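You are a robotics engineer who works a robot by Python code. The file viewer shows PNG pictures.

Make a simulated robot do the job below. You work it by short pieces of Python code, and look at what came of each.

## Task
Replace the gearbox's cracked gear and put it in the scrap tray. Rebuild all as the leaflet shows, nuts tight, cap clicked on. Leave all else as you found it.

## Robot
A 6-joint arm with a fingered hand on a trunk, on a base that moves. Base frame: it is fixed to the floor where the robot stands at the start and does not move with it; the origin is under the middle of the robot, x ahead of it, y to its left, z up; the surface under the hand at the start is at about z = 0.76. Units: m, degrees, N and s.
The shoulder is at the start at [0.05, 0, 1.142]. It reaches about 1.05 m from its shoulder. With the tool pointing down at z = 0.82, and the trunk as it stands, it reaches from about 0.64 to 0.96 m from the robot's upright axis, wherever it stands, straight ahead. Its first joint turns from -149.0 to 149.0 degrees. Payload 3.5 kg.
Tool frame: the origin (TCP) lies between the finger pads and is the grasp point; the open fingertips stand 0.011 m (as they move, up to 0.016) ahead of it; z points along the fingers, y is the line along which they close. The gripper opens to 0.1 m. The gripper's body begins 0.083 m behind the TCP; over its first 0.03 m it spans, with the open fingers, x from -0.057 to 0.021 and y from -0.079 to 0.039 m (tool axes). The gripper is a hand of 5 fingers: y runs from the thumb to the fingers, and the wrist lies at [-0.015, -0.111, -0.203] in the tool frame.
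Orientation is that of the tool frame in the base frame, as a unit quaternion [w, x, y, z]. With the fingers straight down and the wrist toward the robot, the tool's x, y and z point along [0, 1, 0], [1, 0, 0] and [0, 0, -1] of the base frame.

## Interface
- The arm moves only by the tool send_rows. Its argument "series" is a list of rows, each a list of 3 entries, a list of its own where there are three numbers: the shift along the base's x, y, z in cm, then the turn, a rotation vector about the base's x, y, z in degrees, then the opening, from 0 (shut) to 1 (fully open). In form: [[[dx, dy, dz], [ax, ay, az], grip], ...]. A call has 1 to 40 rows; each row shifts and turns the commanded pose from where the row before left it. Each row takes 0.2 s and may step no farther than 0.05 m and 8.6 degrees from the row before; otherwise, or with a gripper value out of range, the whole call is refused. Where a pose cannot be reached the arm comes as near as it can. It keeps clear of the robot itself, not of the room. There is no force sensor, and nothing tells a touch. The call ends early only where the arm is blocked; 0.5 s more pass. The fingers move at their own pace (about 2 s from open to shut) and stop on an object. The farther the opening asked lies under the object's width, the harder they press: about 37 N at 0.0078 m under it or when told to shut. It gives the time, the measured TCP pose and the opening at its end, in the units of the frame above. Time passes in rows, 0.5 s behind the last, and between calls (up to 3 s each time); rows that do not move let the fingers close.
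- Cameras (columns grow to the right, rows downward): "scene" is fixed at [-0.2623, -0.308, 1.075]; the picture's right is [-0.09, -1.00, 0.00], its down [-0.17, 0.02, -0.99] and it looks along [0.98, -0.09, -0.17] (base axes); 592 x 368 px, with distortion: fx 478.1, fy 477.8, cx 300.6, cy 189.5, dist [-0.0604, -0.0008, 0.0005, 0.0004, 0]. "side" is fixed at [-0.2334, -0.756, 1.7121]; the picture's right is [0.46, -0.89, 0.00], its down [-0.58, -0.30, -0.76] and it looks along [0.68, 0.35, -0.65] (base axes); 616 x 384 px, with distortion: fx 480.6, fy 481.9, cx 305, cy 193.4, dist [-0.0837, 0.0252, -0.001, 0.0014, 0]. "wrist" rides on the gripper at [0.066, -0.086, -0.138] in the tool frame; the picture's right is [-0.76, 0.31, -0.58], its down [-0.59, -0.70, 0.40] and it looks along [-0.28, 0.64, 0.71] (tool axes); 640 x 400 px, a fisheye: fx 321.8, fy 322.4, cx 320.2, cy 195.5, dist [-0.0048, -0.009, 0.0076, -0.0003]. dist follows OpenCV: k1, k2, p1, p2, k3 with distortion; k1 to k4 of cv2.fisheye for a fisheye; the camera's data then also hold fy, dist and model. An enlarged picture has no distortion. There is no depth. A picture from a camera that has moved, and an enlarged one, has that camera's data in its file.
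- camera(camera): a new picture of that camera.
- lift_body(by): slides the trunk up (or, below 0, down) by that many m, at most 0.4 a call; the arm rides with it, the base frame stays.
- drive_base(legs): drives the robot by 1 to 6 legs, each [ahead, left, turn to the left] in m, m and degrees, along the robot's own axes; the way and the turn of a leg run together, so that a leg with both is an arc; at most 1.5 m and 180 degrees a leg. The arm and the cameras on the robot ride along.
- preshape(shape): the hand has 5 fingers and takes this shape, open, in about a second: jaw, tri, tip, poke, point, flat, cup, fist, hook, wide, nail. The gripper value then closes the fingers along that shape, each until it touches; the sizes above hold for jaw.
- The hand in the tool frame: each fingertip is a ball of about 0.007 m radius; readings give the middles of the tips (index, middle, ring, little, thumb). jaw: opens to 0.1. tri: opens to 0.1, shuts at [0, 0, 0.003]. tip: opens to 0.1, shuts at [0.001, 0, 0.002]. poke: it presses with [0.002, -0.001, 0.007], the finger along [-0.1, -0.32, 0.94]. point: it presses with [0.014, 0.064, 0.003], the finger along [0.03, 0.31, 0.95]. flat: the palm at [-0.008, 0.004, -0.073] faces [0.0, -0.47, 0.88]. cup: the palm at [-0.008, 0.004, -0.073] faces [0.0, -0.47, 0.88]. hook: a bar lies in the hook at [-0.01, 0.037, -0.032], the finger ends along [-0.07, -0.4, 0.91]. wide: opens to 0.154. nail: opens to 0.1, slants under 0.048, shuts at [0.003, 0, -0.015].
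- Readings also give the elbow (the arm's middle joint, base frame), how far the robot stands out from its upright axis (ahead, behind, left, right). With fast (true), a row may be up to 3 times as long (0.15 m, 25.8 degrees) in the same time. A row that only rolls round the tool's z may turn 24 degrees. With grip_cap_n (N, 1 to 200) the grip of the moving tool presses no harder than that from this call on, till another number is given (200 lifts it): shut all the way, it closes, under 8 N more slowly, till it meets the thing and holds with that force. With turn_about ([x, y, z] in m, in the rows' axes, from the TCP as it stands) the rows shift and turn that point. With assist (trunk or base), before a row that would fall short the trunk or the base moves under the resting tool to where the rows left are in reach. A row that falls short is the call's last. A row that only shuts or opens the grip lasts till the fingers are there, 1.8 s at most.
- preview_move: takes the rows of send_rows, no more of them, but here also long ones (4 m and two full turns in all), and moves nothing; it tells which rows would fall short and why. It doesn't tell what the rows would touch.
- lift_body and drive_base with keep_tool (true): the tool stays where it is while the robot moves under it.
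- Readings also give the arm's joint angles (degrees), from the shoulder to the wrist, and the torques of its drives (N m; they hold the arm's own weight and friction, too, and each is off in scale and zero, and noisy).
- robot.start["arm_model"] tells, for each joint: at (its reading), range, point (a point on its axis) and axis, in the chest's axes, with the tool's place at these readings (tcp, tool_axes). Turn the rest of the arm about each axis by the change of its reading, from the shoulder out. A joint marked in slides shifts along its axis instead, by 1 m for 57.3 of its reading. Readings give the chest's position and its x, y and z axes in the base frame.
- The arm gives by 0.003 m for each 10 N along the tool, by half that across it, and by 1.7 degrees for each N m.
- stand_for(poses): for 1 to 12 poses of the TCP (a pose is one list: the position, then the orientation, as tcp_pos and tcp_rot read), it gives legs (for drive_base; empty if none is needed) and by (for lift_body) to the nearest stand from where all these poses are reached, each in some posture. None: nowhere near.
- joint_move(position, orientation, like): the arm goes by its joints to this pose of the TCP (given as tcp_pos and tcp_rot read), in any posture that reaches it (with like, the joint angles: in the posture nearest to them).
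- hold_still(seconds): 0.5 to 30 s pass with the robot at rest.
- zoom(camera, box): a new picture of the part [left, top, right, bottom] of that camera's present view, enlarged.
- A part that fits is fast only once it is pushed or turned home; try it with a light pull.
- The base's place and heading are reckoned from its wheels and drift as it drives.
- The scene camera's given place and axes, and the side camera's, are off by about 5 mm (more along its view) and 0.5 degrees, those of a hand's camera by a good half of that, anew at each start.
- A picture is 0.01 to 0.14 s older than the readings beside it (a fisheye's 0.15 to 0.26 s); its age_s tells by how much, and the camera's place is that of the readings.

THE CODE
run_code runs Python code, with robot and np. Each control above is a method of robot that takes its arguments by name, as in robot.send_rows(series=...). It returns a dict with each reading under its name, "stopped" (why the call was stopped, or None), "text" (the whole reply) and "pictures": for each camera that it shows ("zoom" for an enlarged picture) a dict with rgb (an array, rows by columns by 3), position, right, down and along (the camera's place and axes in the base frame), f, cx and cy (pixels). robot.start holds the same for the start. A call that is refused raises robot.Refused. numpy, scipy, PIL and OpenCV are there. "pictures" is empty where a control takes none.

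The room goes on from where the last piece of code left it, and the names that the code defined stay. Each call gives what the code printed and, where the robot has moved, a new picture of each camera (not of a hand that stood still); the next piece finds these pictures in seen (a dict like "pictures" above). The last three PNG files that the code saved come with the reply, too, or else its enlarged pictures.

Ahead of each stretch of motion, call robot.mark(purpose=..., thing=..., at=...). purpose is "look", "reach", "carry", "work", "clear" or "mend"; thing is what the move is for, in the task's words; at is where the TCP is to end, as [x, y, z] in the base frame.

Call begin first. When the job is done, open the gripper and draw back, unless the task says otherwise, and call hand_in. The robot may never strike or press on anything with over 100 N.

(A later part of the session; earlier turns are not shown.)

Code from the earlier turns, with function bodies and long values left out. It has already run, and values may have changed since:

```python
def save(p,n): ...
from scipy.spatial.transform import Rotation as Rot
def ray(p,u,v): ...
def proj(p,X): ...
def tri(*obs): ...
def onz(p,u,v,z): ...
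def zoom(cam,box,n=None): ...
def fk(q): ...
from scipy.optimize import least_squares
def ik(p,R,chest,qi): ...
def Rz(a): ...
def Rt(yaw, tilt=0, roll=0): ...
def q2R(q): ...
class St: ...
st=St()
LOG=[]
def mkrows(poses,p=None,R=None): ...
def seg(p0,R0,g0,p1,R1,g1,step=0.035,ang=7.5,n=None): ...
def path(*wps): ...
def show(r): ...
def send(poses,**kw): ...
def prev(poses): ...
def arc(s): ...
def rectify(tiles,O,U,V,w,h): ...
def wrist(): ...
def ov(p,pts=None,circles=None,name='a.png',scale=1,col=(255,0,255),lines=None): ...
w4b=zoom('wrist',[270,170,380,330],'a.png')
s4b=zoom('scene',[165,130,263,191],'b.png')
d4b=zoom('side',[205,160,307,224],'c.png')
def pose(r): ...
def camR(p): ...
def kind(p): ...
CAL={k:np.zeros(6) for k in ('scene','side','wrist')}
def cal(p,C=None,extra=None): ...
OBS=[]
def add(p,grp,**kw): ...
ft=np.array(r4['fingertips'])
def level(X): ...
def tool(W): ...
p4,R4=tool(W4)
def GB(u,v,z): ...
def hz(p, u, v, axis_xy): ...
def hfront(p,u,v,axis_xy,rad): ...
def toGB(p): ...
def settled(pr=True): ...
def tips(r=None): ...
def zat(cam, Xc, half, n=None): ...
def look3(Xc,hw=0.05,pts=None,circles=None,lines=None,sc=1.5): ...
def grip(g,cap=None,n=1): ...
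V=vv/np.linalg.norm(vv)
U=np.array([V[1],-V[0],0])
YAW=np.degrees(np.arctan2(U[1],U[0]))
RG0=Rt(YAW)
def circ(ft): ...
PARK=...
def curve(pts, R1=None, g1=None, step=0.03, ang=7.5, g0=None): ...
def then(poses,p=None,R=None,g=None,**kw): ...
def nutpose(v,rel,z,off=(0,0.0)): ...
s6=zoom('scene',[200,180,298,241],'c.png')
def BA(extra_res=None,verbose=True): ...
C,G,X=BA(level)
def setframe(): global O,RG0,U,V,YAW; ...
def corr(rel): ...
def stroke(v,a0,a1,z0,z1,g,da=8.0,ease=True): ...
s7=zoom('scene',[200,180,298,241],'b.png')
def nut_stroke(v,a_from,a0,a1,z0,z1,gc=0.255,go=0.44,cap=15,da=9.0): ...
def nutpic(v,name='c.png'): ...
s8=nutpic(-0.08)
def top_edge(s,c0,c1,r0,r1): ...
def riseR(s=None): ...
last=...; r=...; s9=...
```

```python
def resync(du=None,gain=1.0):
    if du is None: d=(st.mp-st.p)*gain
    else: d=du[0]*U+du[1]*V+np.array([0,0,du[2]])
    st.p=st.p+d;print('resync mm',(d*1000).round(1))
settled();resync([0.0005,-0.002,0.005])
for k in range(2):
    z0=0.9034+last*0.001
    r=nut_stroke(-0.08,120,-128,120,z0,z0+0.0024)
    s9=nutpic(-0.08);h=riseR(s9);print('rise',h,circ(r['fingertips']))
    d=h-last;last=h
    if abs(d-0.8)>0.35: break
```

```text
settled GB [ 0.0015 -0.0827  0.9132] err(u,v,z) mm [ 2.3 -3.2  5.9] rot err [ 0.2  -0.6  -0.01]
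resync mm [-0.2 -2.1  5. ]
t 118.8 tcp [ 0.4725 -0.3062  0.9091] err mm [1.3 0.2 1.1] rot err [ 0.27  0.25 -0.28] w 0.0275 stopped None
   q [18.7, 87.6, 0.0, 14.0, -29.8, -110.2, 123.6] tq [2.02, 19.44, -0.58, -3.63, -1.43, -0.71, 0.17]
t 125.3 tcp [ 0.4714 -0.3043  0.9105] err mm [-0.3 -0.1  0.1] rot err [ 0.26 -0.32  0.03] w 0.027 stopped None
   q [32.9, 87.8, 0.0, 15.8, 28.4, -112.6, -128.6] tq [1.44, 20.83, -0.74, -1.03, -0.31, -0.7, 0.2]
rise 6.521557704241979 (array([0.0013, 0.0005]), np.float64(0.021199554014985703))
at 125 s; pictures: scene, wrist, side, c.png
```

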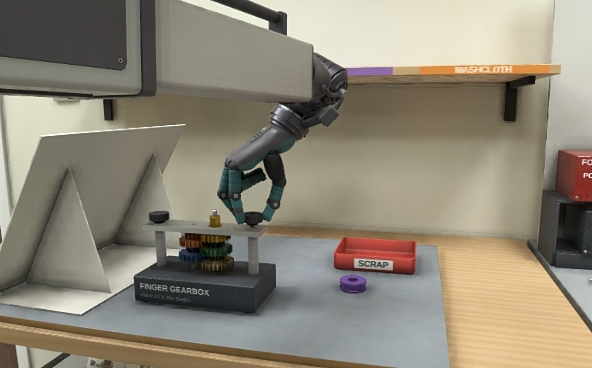

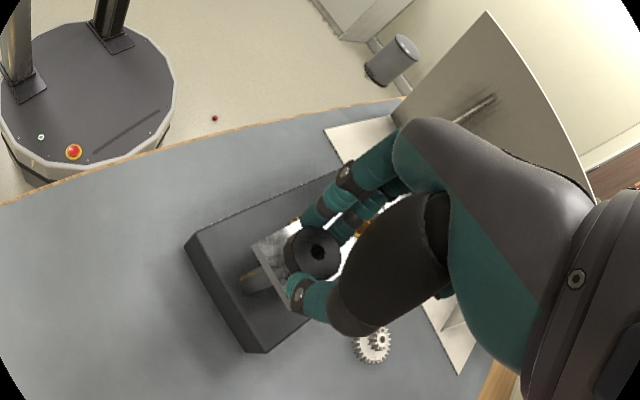

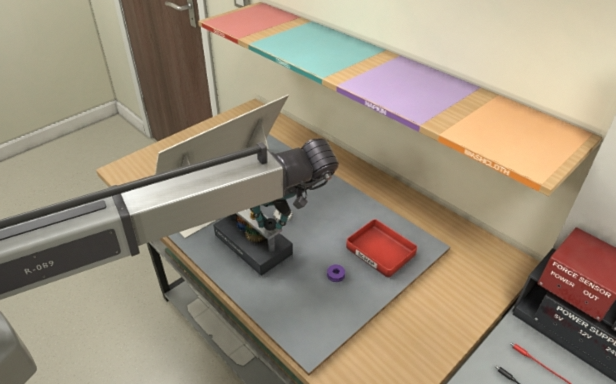

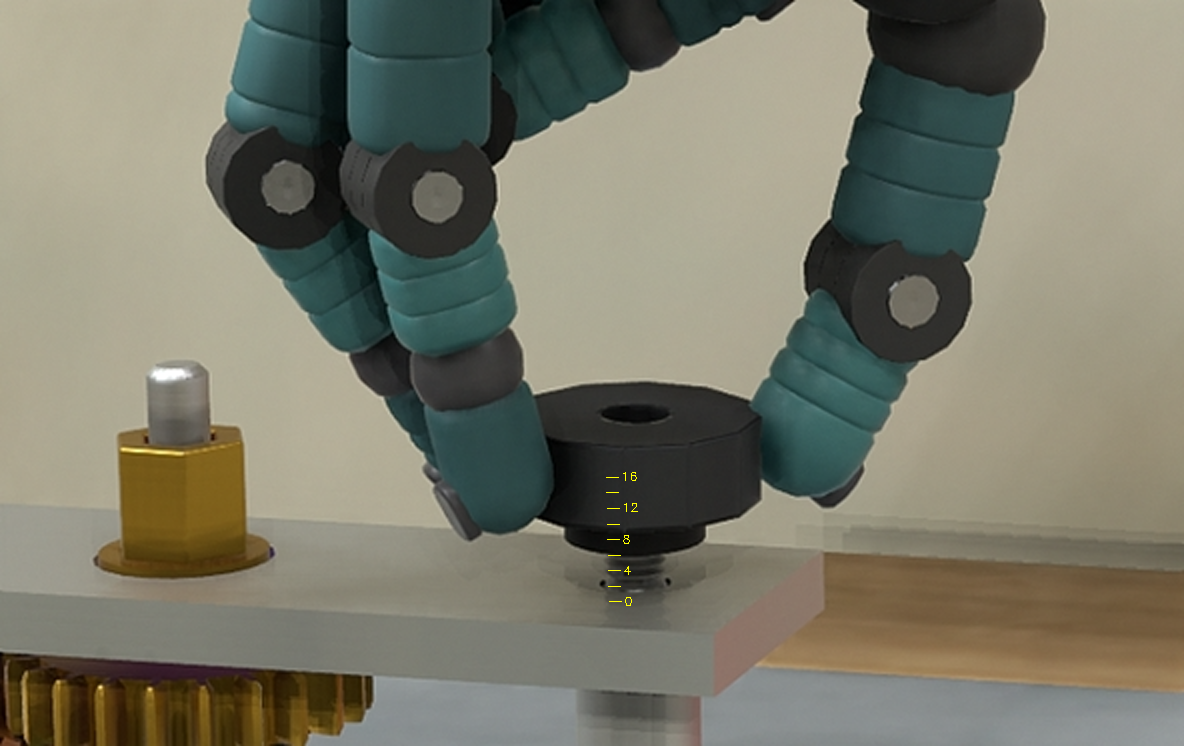

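```python
pk=PARK['nutR']
robot.mark(purpose="carry",thing="right nut",at=list(GB(pk[0],pk[1],0.788)))
r=send(path(dict(p=st.p+[0,0,0.016],step=0.002)));print(r['fingertips'],circ(r['fingertips']))
s9=nutpic(-0.08)
```

```text
t 127.4 tcp [ 0.4717 -0.3054  0.9262] err mm [ 0.  -1.2 -0.2] rot err [ 0.14 -0.22 -0.2 ] w 0.0259 stopped None
   q [32.9, 89.1, 0.0, 15.8, 28.7, -113.6, -127.8] tq [-0.71, 20.82, -0.72, -0.04, 0.57, -0.32, 0.06]
[[0.0084, 0.0193, 0.0046], [-0.0088, 0.0192, 0.0029], [-0.0237, -0.0188, -0.055], [-0.0321, -0.0167, -0.0623], [0.0004, -0.0224, 0.0028]] (array([-0.0001, -0.0007]), np.float64(0.021715649447753803))
at 127 s; pictures: scene, wrist, side, c.png
```

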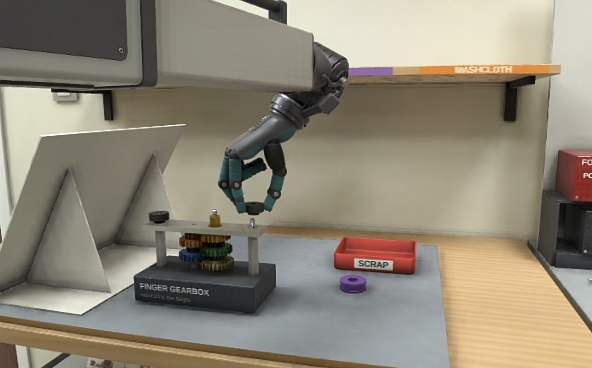

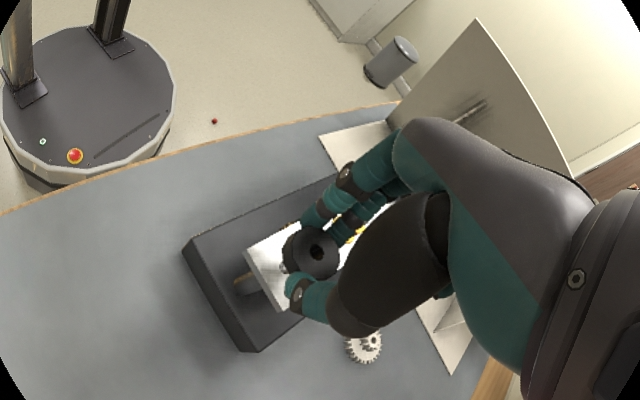

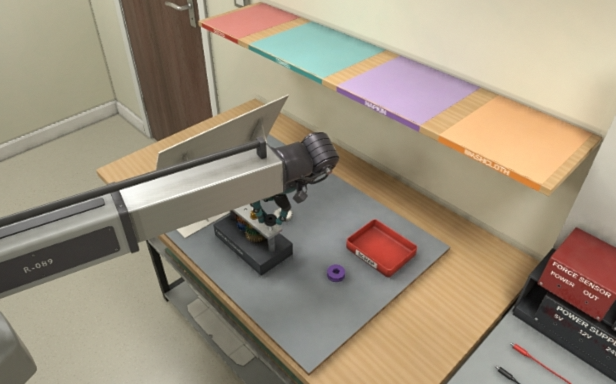

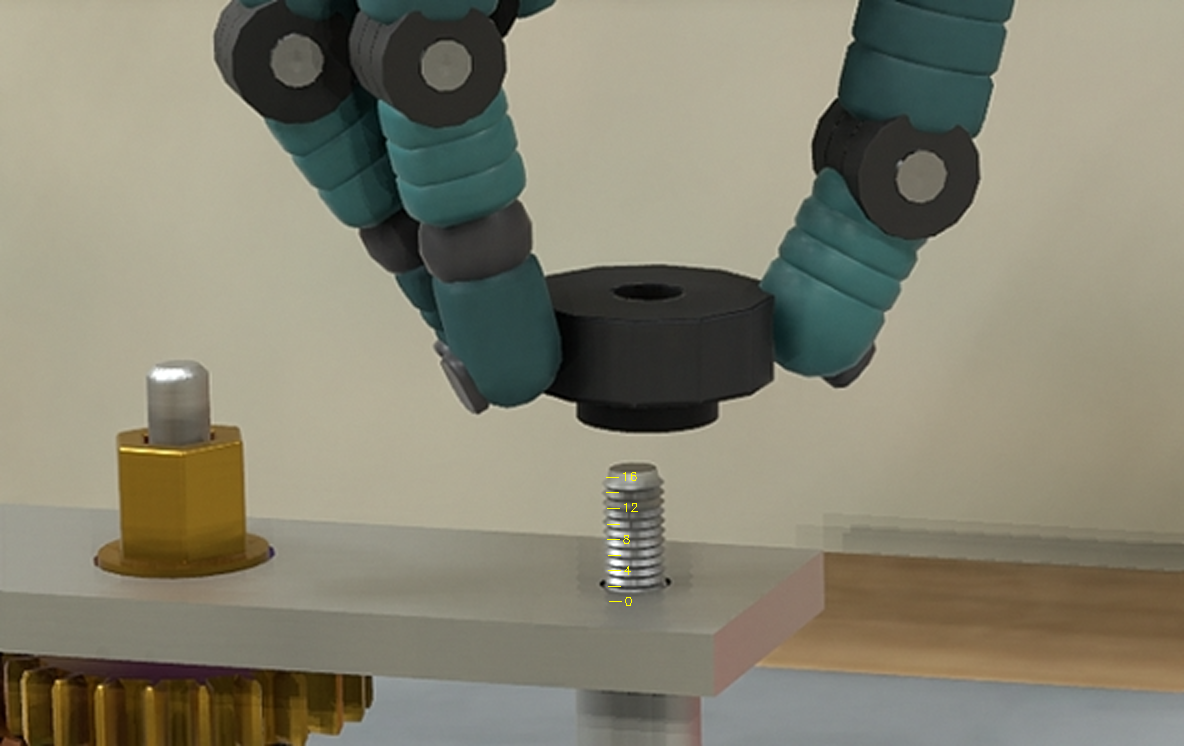

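```python
P=curve([st.p+[0,0,0.025],GB(0.06,-0.22,0.94),GB(pk[0],pk[1],0.87),GB(pk[0],pk[1],0.802)],R1=RG0,ang=8.4)
r=send(P);print(r['fingertips'])
e=np.array(r['tcp_pos'])-st.p
r=send(path(dict(p=GB(pk[0],pk[1],0.7876-0.7*e[2]),step=0.004)))
```

```text
t 131.5 tcp [ 0.4877 -0.5303  0.8018] err mm [-1.5 -2.1 -0.2] rot err [-0.09 -0.07 -0.17] w 0.0259 stopped None
   q [44.8, 79.2, 0.0, 14.3, 20.8, -46.9, -35.5] tq [-0.51, 21.55, -0.76, -4.5, 0.31, 0.85, 0.07]
[[0.0082, 0.0193, 0.0042], [-0.0088, 0.0192, 0.0029], [-0.0233, -0.0193, -0.0526], [-0.0315, -0.018, -0.0606], [0.0011, -0.021, 0.003]]
t 132.8 tcp [ 0.4878 -0.5294  0.7899] err mm [-1.4 -1.2  2.2] rot err [-0.16  0.03 -0.01] w 0.0266 stopped None
   q [44.8, 78.2, 0.0, 14.5, 21.1, -46.0, -36.1] tq [-0.74, 20.77, -0.68, -5.52, 0.38, 0.89, 0.05]
at 133 s; pictures: scene, wrist, side
```

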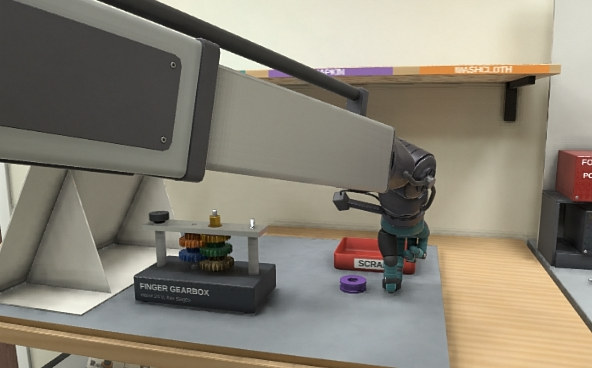

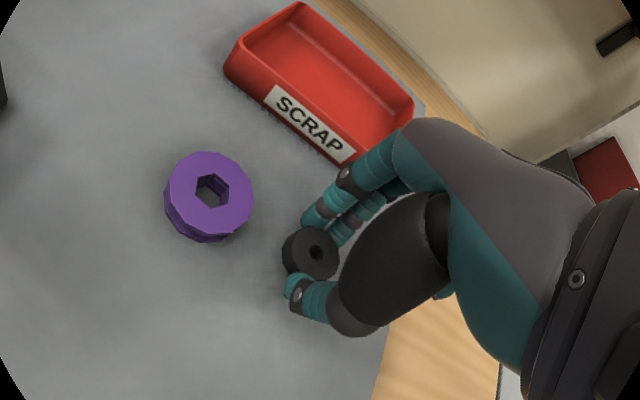

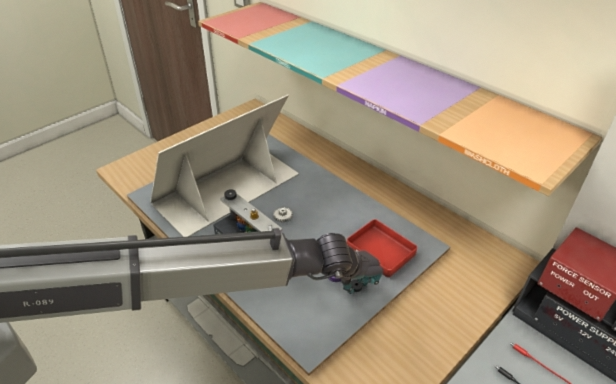

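```python
settled();zat('scene',GB(pk[0],pk[1],.785),0.078,'a.png');print(st.r['fingertips'])
```

```text
settled GB [ 0.0893 -0.2888  0.7899] err(u,v,z) mm [-0.7 -3.8  2.1] rot err [-0.14  0.06  0.05]
[[0.0082, 0.0193, 0.0042], [-0.0088, 0.0192, 0.0029], [-0.023, -0.0188, -0.0539], [-0.032, -0.0173, -0.061], [0.0008, -0.0227, 0.0027]]
at 133 s; pictures: a.png
```

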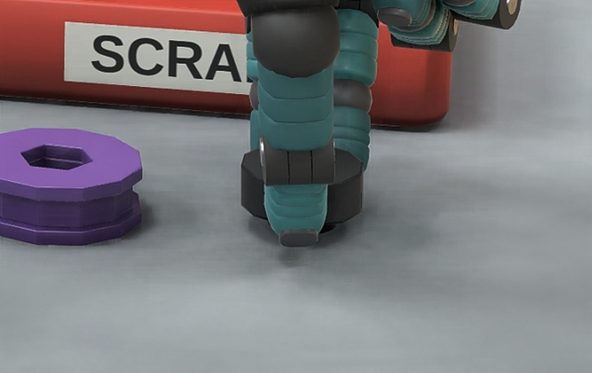

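```python
def release(g,up=0.035,down=0.0):
    p=st.p-[0,0,down]
    P=([(p,st.R,st.g)] if down else [])+[(p,st.R,g)]
    return send(P+seg(p,st.R,g,p+[0,0,up],st.R,g,step=0.012))
robot.mark(purpose="clear",thing="right nut",at=list(st.p+[0,0,0.035]))
r=release(0.44,down=0.001)
resync([-0.0005,-0.002,0.001])
robot.mark(purpose="reach",thing="left nut",at=list(GB(0,0.08,0.9045)))
P=curve([GB(pk[0]-0.01,pk[1]+0.02,0.92),GB(0.01,-0.08,0.975),GB(0,0.07,0.965),GB(0,0.078,0.925)],R1=Rt(YAW+6))
r=send(P)
```

```text
t 135.2 tcp [ 0.4869 -0.5307  0.8227] err mm [-2.3 -2.5  1. ] rot err [-0.16  0.03 -0.01] w 0.0441 stopped None
   q [44.8, 80.7, 0.0, 14.1, 20.3, -48.3, -34.8] tq [-0.56, 20.58, -0.59, -3.86, 0.44, 0.83, 0.03]
resync mm [-1.1 -1.7  1. ]
t 139.6 tcp [ 0.5237 -0.1563  0.925 ] err mm [-1.  -0.5  0. ] rot err [-0.23  0.11 -0.03] w 0.0441 stopped None
   q [14.7, 88.4, 0.0, 4.6, 0.9, -51.4, -2.0] tq [-0.62, 17.11, -0.73, -0.99, 0.08, 1.0, 0.05]
at 140 s; pictures: scene, wrist, side
```

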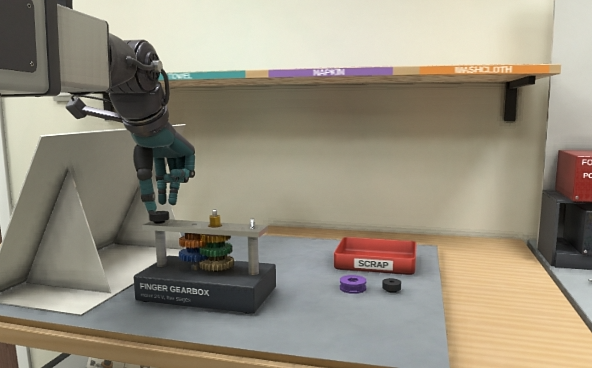

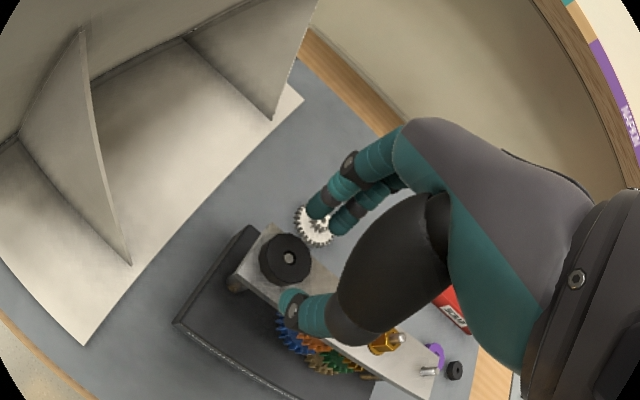

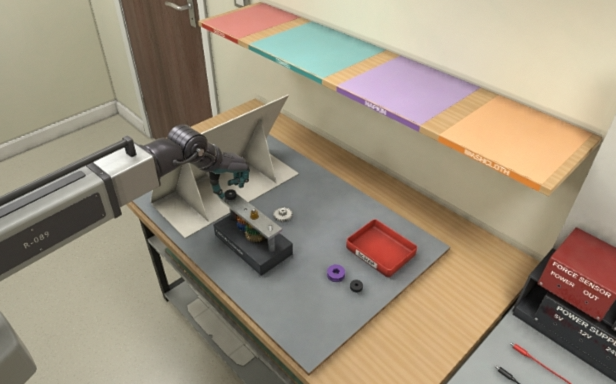

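```python
settled();look3(GB(0,.08,.905),circles=[(GB(0,.08,.9065),.016)],pts=list(tips()[[0,1,4]]));print([toGB(t) for t in tips()[[0,1,4]]])
s10=zoom('scene',[20,70,220,200],'b.png');d10=zoom('side',[140,110,270,200],'c.png')
```

```text
settled GB [-0.0008  0.0774  0.9243] err(u,v,z) mm [-0.8 -0.6 -0.7] rot err [-0.46  0.04  0.15]
[array([0.0273, 0.0894, 0.9197]), array([0.0289, 0.0711, 0.9204]), array([-0.0307,  0.0745,  0.9213])]
at 140 s; pictures: a.png, b.png, c.png
```

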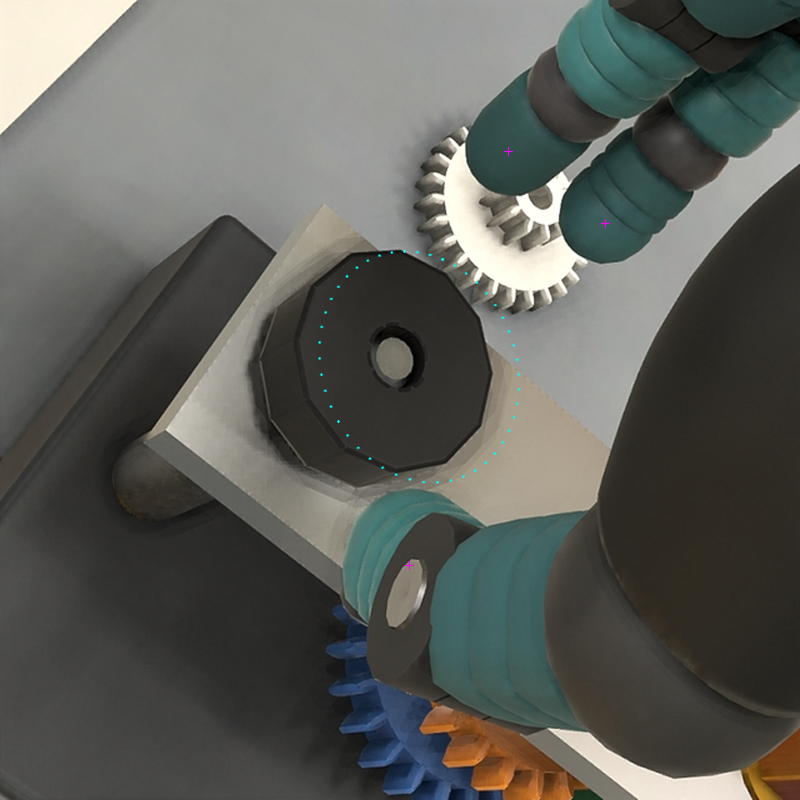

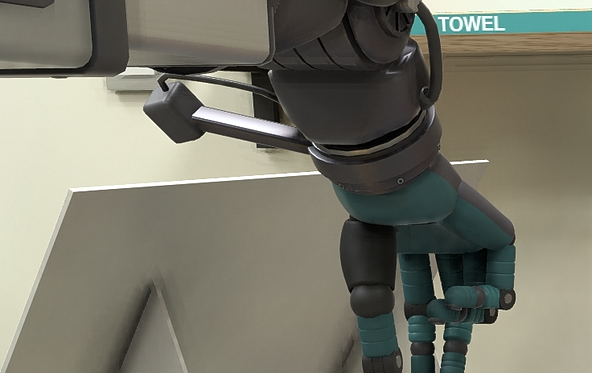

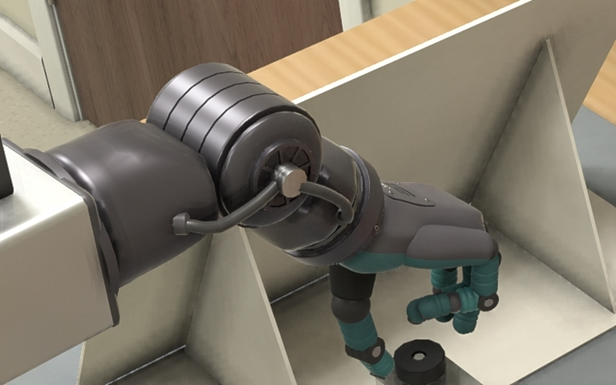

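```python
print(toGB(onz(st.zw,398/1.25,358/1.25,0.9065)),toGB(onz(st.zw,323/1.25,205/1.25,0.8904)),toGB(onz(st.zw,166/1.25,430/1.25,0.8904)))
s11=cal(zoom('scene',[125,160,275,300]));d11=cal(zoom('side',[205,175,307,280]))
pts=[X[k] for k in ('pFL','pFR','pBL','pBR','shB','studL','studR','bFL','shA')]+list(tips()[[0,1,4]])
ov(s11,pts,name='a.png',scale=2.5);ov(d11,pts,name='b.png',scale=2);
ov(cal(zoom('scene',[110,165,208,226])),pts,name='c.png',scale=2);None
```

```text
[-0.002   0.0835  0.9065] [0.0195 0.1009 0.8904] [-0.0229  0.1007  0.8904]
at 140 s; pictures: a.png, b.png, c.png
```

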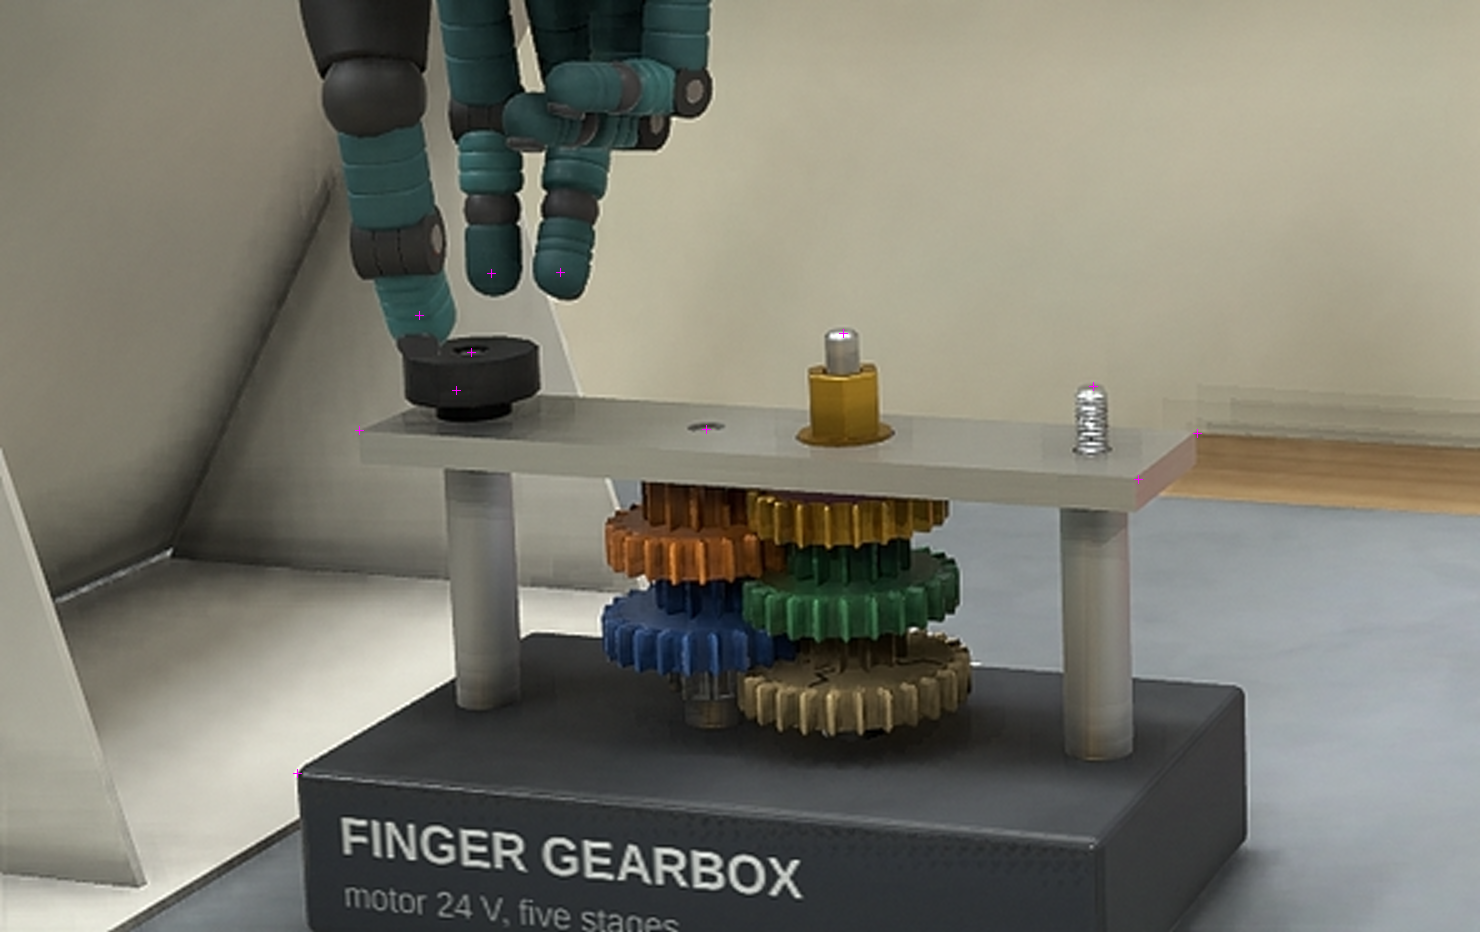

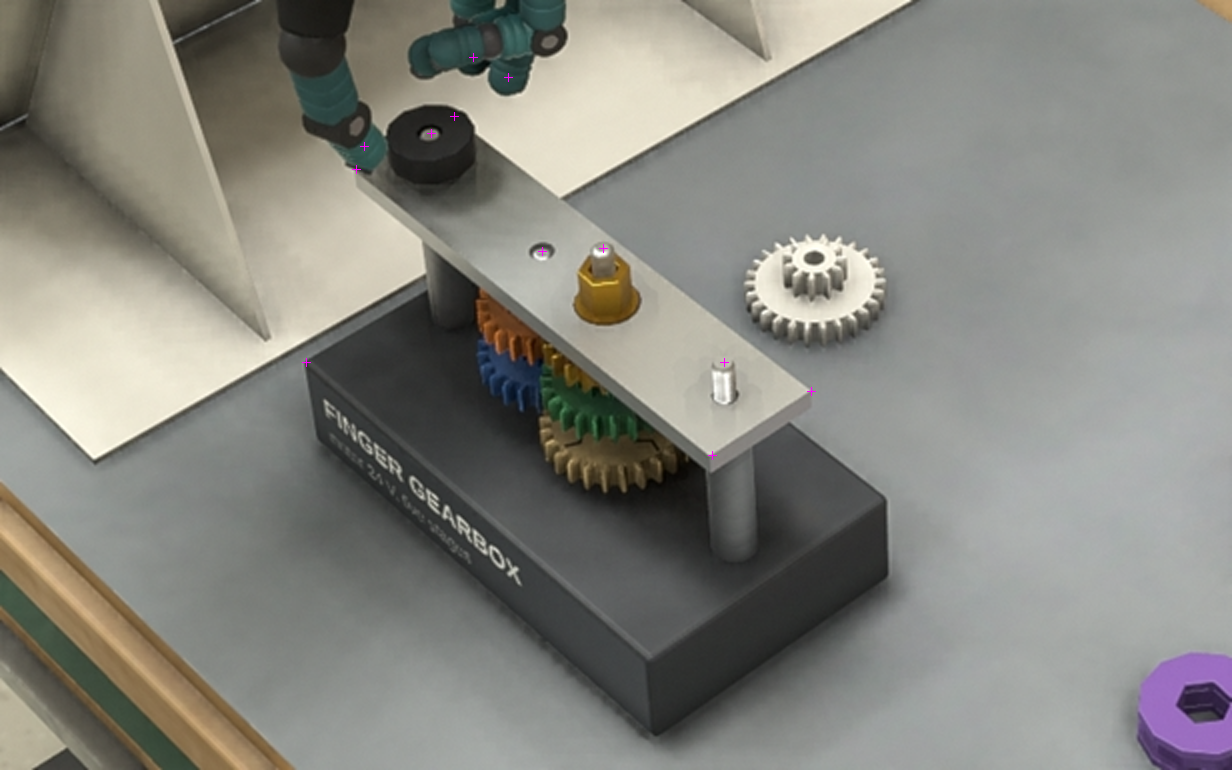

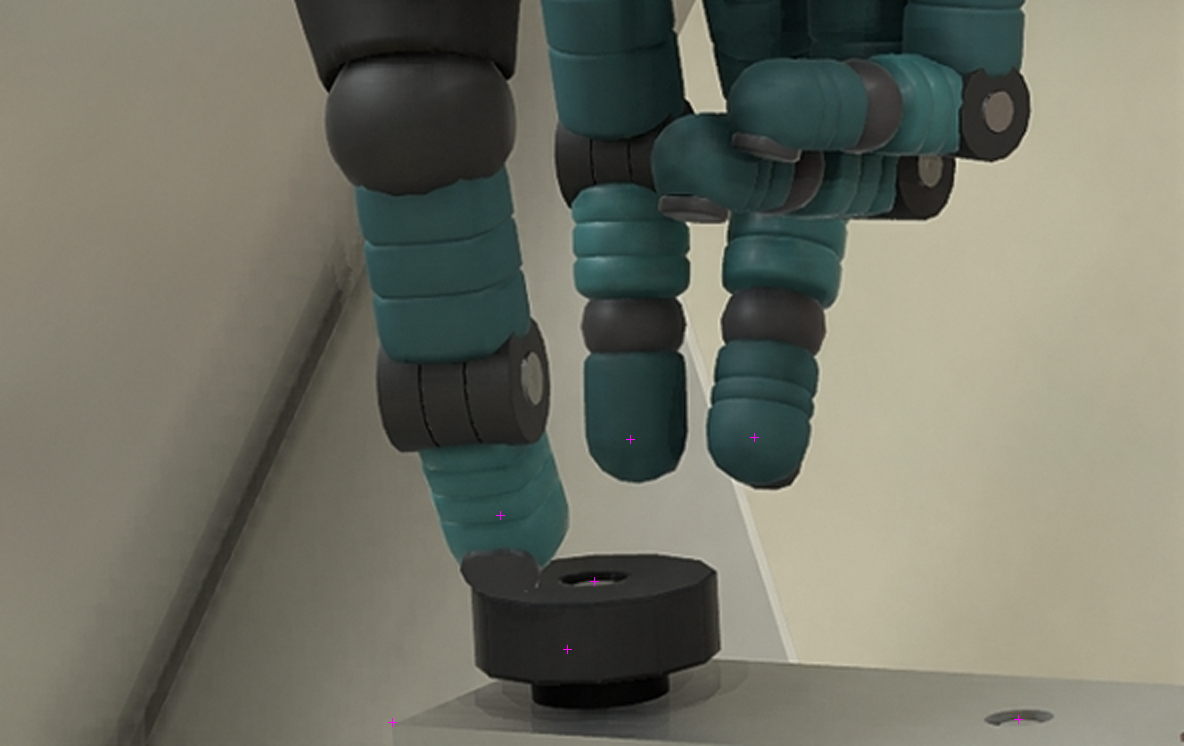

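```python
r=robot.hold_still(seconds=0.5);show(r);settled();zw=zat('wrist',GB(0,.08,.905),0.05);ov(zw,list(tips()[[0,1,4]])+[X['pFL'],X['pBL']],[(GB(0,.08,.9065),.016)],'a.png',1.25);print(zw['age_s'])
```

```text
t 140.1 tcp [ 0.5236 -0.1564  0.9252] err mm [-1.1 -0.6  0.2] rot err [-0.23  0.11 -0.03] w 0.0441 stopped None
   q [14.8, 88.5, 0.0, 4.5, 0.9, -51.4, -2.0] tq [-0.65, 17.06, -0.63, -0.65, 0.03, 0.93, 0.04]
settled GB [-0.001   0.0773  0.9246] err(u,v,z) mm [-1.  -0.7 -0.4] rot err [-0.44  0.03  0.15]
0.196
at 140 s; pictures: scene, wrist, side, a.png
```

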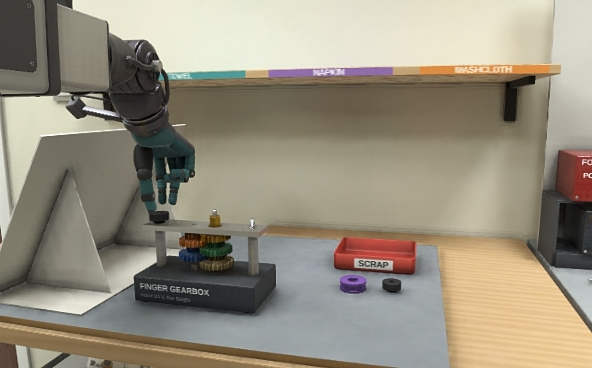

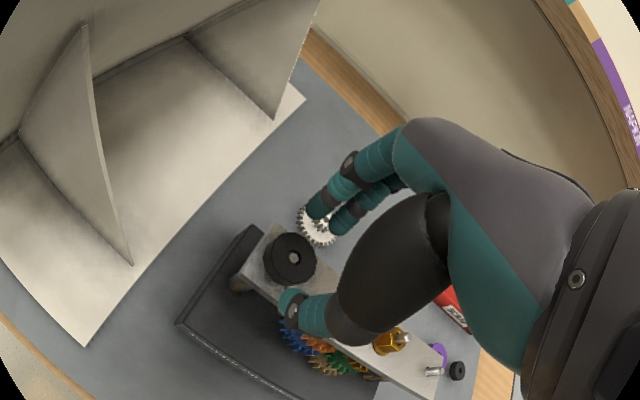

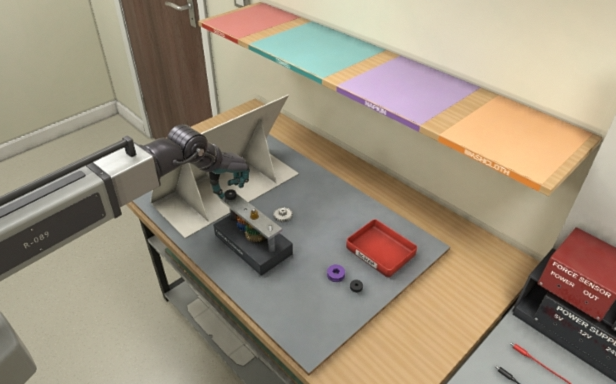

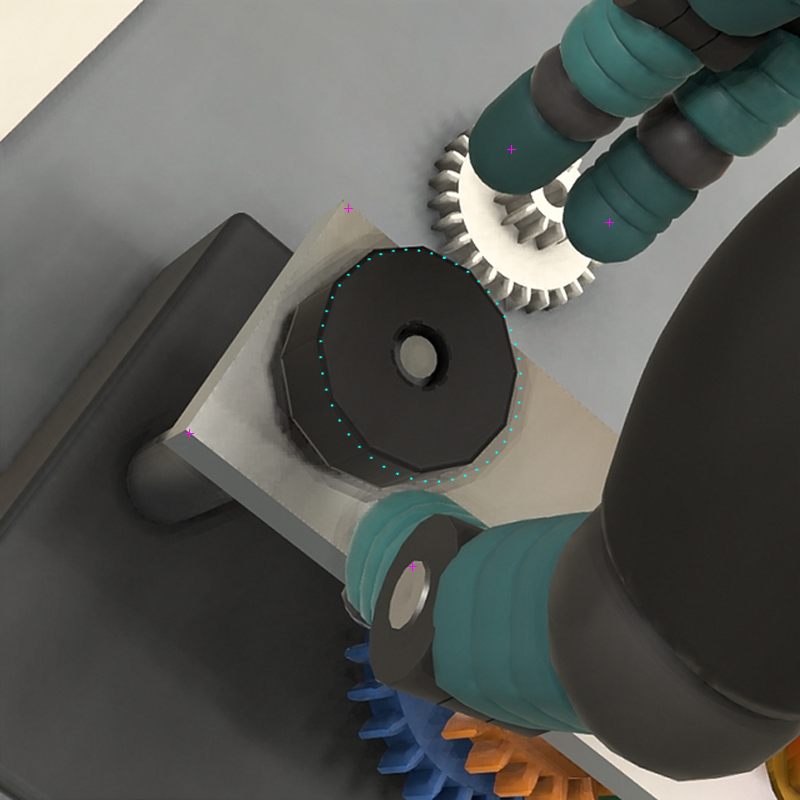

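```python
W8=wrist();w8a=zoom('wrist',[165,195,365,395],'a.png');w8b=zoom('wrist',[340,290,470,400],'b.png');r8=st.r
s8c=zoom('scene',[110,165,208,226])
```

```text
at 140 s; pictures: a.png, b.png
```

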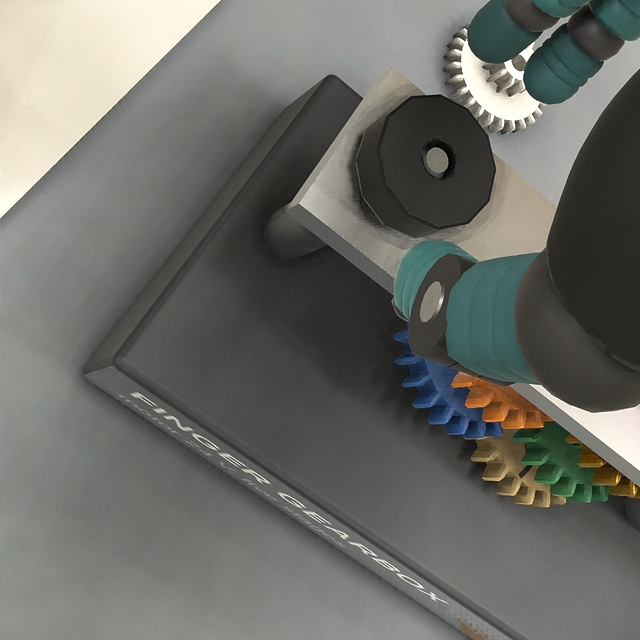

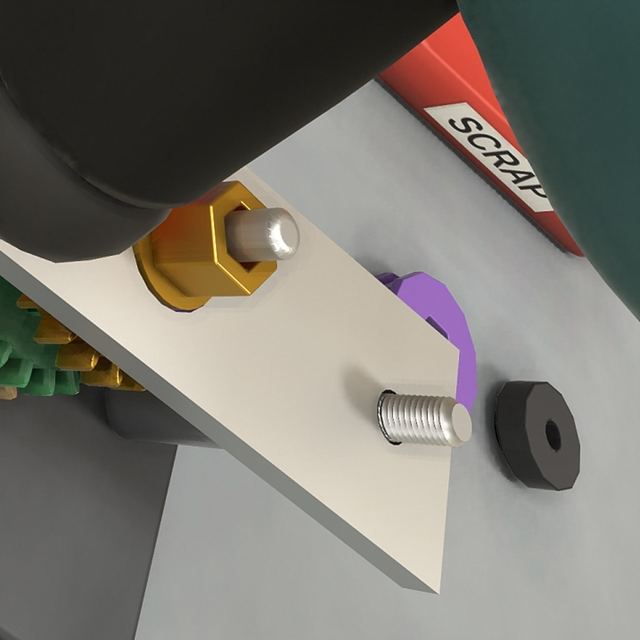

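```python
add(w8a,'W8',studL=(437,159),pBL=(392,67),pFL=(299,205),bFL=(116,362,4))
add(w8b,'W8',shB=(288,235,3),studR=(461,421,2),pBR=(461,350,2),pFR=(439,593,2))
OBS[:]=[o for o in OBS if o[2] not in('i4','m4')]
t8=tips(r8)
TIPOBS=[(w4b,p4+R4@ft[0],(281,160),6),(w4b,p4+R4@ft[1],(362,221),6),(s4b,p4+R4@ft[0],(286,251),4),(s4b,p4+R4@ft[1],(346,256),4),(d4b,p4+R4@ft[1],(339,166),3),(s8c,t8[0],(318,216),4),(s8c,t8[1],(379.5,218.5),4)]
LOOSE={'W1','W4','W6'}
def BA(extra_res=None,verbose=True):
    names=sorted({o[2] for o in OBS});grps=sorted({o[1] for o in OBS if o[1]})
    X0=[tri(*[(cal(o[0]),*o[3]) for o in OBS if o[2]==n])[0] for n in names]
    x0=np.r_[CAL['scene'],CAL['side'],CAL['wrist'],np.zeros(6*len(grps)),np.ravel(X0)]
    ng=18+6*len(grps)
    def unpack(x):
        return dict(scene=x[:6],side=x[6:12],wrist=x[12:18]),{g:x[18+6*i:24+6*i] for i,g in enumerate(grps)},{n:x[ng+3*i:ng+3*i+3] for i,n in enumerate(names)}
    def f(x):
        C,G,X=unpack(x);res=[];cache={}
        for p,g,n,uv,s in OBS:
            if id(p) not in cache: cache[id(p)]=cal(p,C,G.get(g))
            res+=list((proj(cache[id(p)],X[n])[0]-uv)/s)
        for p,Xt,uv,s in TIPOBS: res+=list((proj(cal(p,C),Xt)[0]-uv)/s)
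        for k in('scene','side'): res+=list(C[k][:3]/np.array([.006,.006,.012]))+list(C[k][3:]/np.radians(0.5))
        res+=list(C['wrist'][:3]/.003)+list(C['wrist'][3:]/np.radians(0.3))
        for g in grps:
            m=5 if g in LOOSE else 1;res+=list(G[g][:3]/.0007/m)+list(G[g][3:]/np.radians(0.12*m))
        if extra_res: res+=list(extra_res(X))
        return np.array(res)
    s=least_squares(f,x0,x_scale=1e-3,loss='soft_l1');C,G,X=unpack(s.x)
    sd=np.sqrt(np.diag(np.linalg.inv(s.jac.T@s.jac)))
    if verbose:
        for k in C: print(k,(C[k][:3]*1000).round(1),np.degrees(C[k][3:]).round(2))
        for k in G: print(k,(G[k][:3]*1000).round(1),np.degrees(G[k][3:]).round(2))
        for i,n in enumerate(names):
            if n in('studL','studR','shA','shB','spare','pFL','lbn'): print(n,X[n],(sd[ng+3*i:ng+3*i+3]*1000).round(1))
        rs=f(s.x);print('big',[(OBS[i][2],kind(OBS[i][0]),rs[2*i:2*i+2].round(1)) for i in range(len(OBS)) if np.abs(rs[2*i:2*i+2]).max()>1.5],'cost',s.cost)
    return C,G,X
C,G,X=BA(level);CAL.update(C);setframe()
```

```text
scene [ 0.6  1.2 19.6] [0.04 0.09 0.18]
side [-0.   0.3  1.1] [ 0.08  0.09 -0.09]
wrist [-1.4  1.3 -1.5] [-0.12 -0.05  0.03]
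W1 [-1.7  1.3 -0.2] [-0.06  0.03 -0.05]
W4 [ 1.  -0.5  0.1] [-0.14  0.09  0.12]
W5 [ 0.   0.5 -0.1] [0.03 0.   0.08]
W6 [-1.8  0.  -0.8] [-0.01  0.05  0.01]
W8 [-0.3 -0.1 -0.1] [ 0.02  0.04 -0.12]
lbn [ 0.4352 -0.0491  0.7748] [1.5 1.6 2. ]
pFL [ 0.5101 -0.1288  0.8901] [1.1 0.8 0.9]
shA [ 0.5039 -0.2113  0.8895] [1.1 0.7 1.4]
shB [ 0.4921 -0.2456  0.915 ] [1.1 0.6 0.8]
spare [ 0.634  -0.2443  0.7948] [1.7 0.9 1.7]
studL [ 0.5248 -0.153   0.9051] [1.1 0.7 0.9]
studR [ 0.4715 -0.304   0.9051] [1.1 0.9 0.9]
big [] cost 17.7432279832632
span 0.16023057281625966
[ 0.4982 -0.2285  0.9051] -19.441597609773567
at 140 s; pictures: none, as the robot has not moved
```

```python
ZM=0.7733
def mkrows(poses,ret=False):
    p=st.p.copy();R=st.R.copy();rows=[]
    for (pp,RR,g) in poses:
        d=np.round((np.array(pp)-p)*100,2);rv=np.round(Rot.from_matrix(RR@R.T).as_rotvec(degrees=True),2)
        rows.append([[float(x) for x in d],[float(x) for x in rv],float(round(g,4))])
        p=p+d/100;R=Rot.from_rotvec(rv,degrees=True).as_matrix()@R
    return (rows,p,R) if ret else rows
def send(poses,settle=0,**kw):
    poses=list(poses)+[poses[-1]]*settle
    for i in range(0,len(poses),40):
        ch=poses[i:i+40];rows,p,R=mkrows(ch,True)
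        r=robot.send_rows(series=rows,**kw)
        st.p,st.R,st.g=p,R,ch[-1][2]; st.r=r
        LOG.append((st.p.copy(),st.R.copy(),st.g,{k:v for k,v in r.items() if k!='pictures'}))
        show(r)
        if r['stopped']: print(r['text']); raise RuntimeError('stopped')
    return r
def corr(rel): return np.array([0.0,0.0003])
sL0=zoom('scene',[110,178,208,239])
def edgeL(s): 
    g=s['rgb'][:,288:306].astype(float).mean(2).mean(1);return g
print(edgeL(sL0)[185:230].round())
robot.mark(purpose="reach",thing="left nut",at=list(GB(0,0.08,0.9035)))
P=path(dict(p=GB(0,0.0805,0.9035),R=Rt(YAW+1),step=0.008));P+=[(P[-1][0],P[-1][1],0.255)]
r=send(P,grip_cap_n=15);print(r['fingertips'],circ(r['fingertips']))
robot.mark(purpose="work",thing="left nut",at=list(GB(0,0.08,0.909)))
P=stroke(0.08,1,139,0.9035,0.9042,0.255,da=9);prev(P)
r=send(P);print(r['fingertips'],circ(r['fingertips']))
sL=nutpic(0.08)
```

```text
[150. 149. 149. 149. 149. 149. 149. 149. 149. 149. 149. 148. 150. 160. 102.  41.  42.  46.  46.  46.  46.  48.  38.  22.  17.  15.  10.  50.  88.
  73.  46.  48.  50.  50.  49.  50.  51.  46.  37.  33.  34.  37.  36.  36.  36.]
t 143.3 tcp [ 0.5235 -0.1524  0.9035] err mm [-1.5  0.1 -0. ] rot err [-0.29  0.21  0.14] w 0.0269 stopped None
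   q [13.4, 86.3, 0.0, 4.5, -4.1, -49.3, 6.3] tq [-0.22, 16.9, -0.75, -0.74, -0.24, 1.04, 0.01]
[[0.0088, 0.0202, 0.0035], [-0.0089, 0.0215, 0.0035], [-0.0238, -0.0179, -0.0495], [-0.0319, -0.0172, -0.0579], [0.0011, -0.021, 0.0031]] (array([-0.0015,  0.0008]), np.float64(0.02196658765473759))
every row is in reach
fingertips at the last pose, as now bent (base frame): [[0.507, -0.14, 0.9], [0.522, -0.13, 0.901], [0.553, -0.158, 0.954], [0.56, -0.152, 0.962], [0.534, -0.172, 0.901]]
t 147.4 tcp [ 0.5251 -0.1535  0.9032] err mm [ 0.2 -0.8 -1. ] rot err [ 0.31 -0.27  0.24] w 0.0268 stopped None
   q [18.5, 87.3, 0.0, 16.1, 26.4, -114.3, -133.3] tq [-2.94, 20.21, -0.58, -3.1, 1.07, -0.77, 0.04]
[[0.0082, 0.0198, 0.0044], [-0.0094, 0.0199, 0.0025], [-0.0234, -0.019, -0.0507], [-0.0319, -0.0172, -0.0579], [0.0011, -0.021, 0.0031]] (array([-0.0007,  0.0003]), np.float64(0.021409623368962842))
at 147 s; pictures: scene, wrist, side, c.png
```

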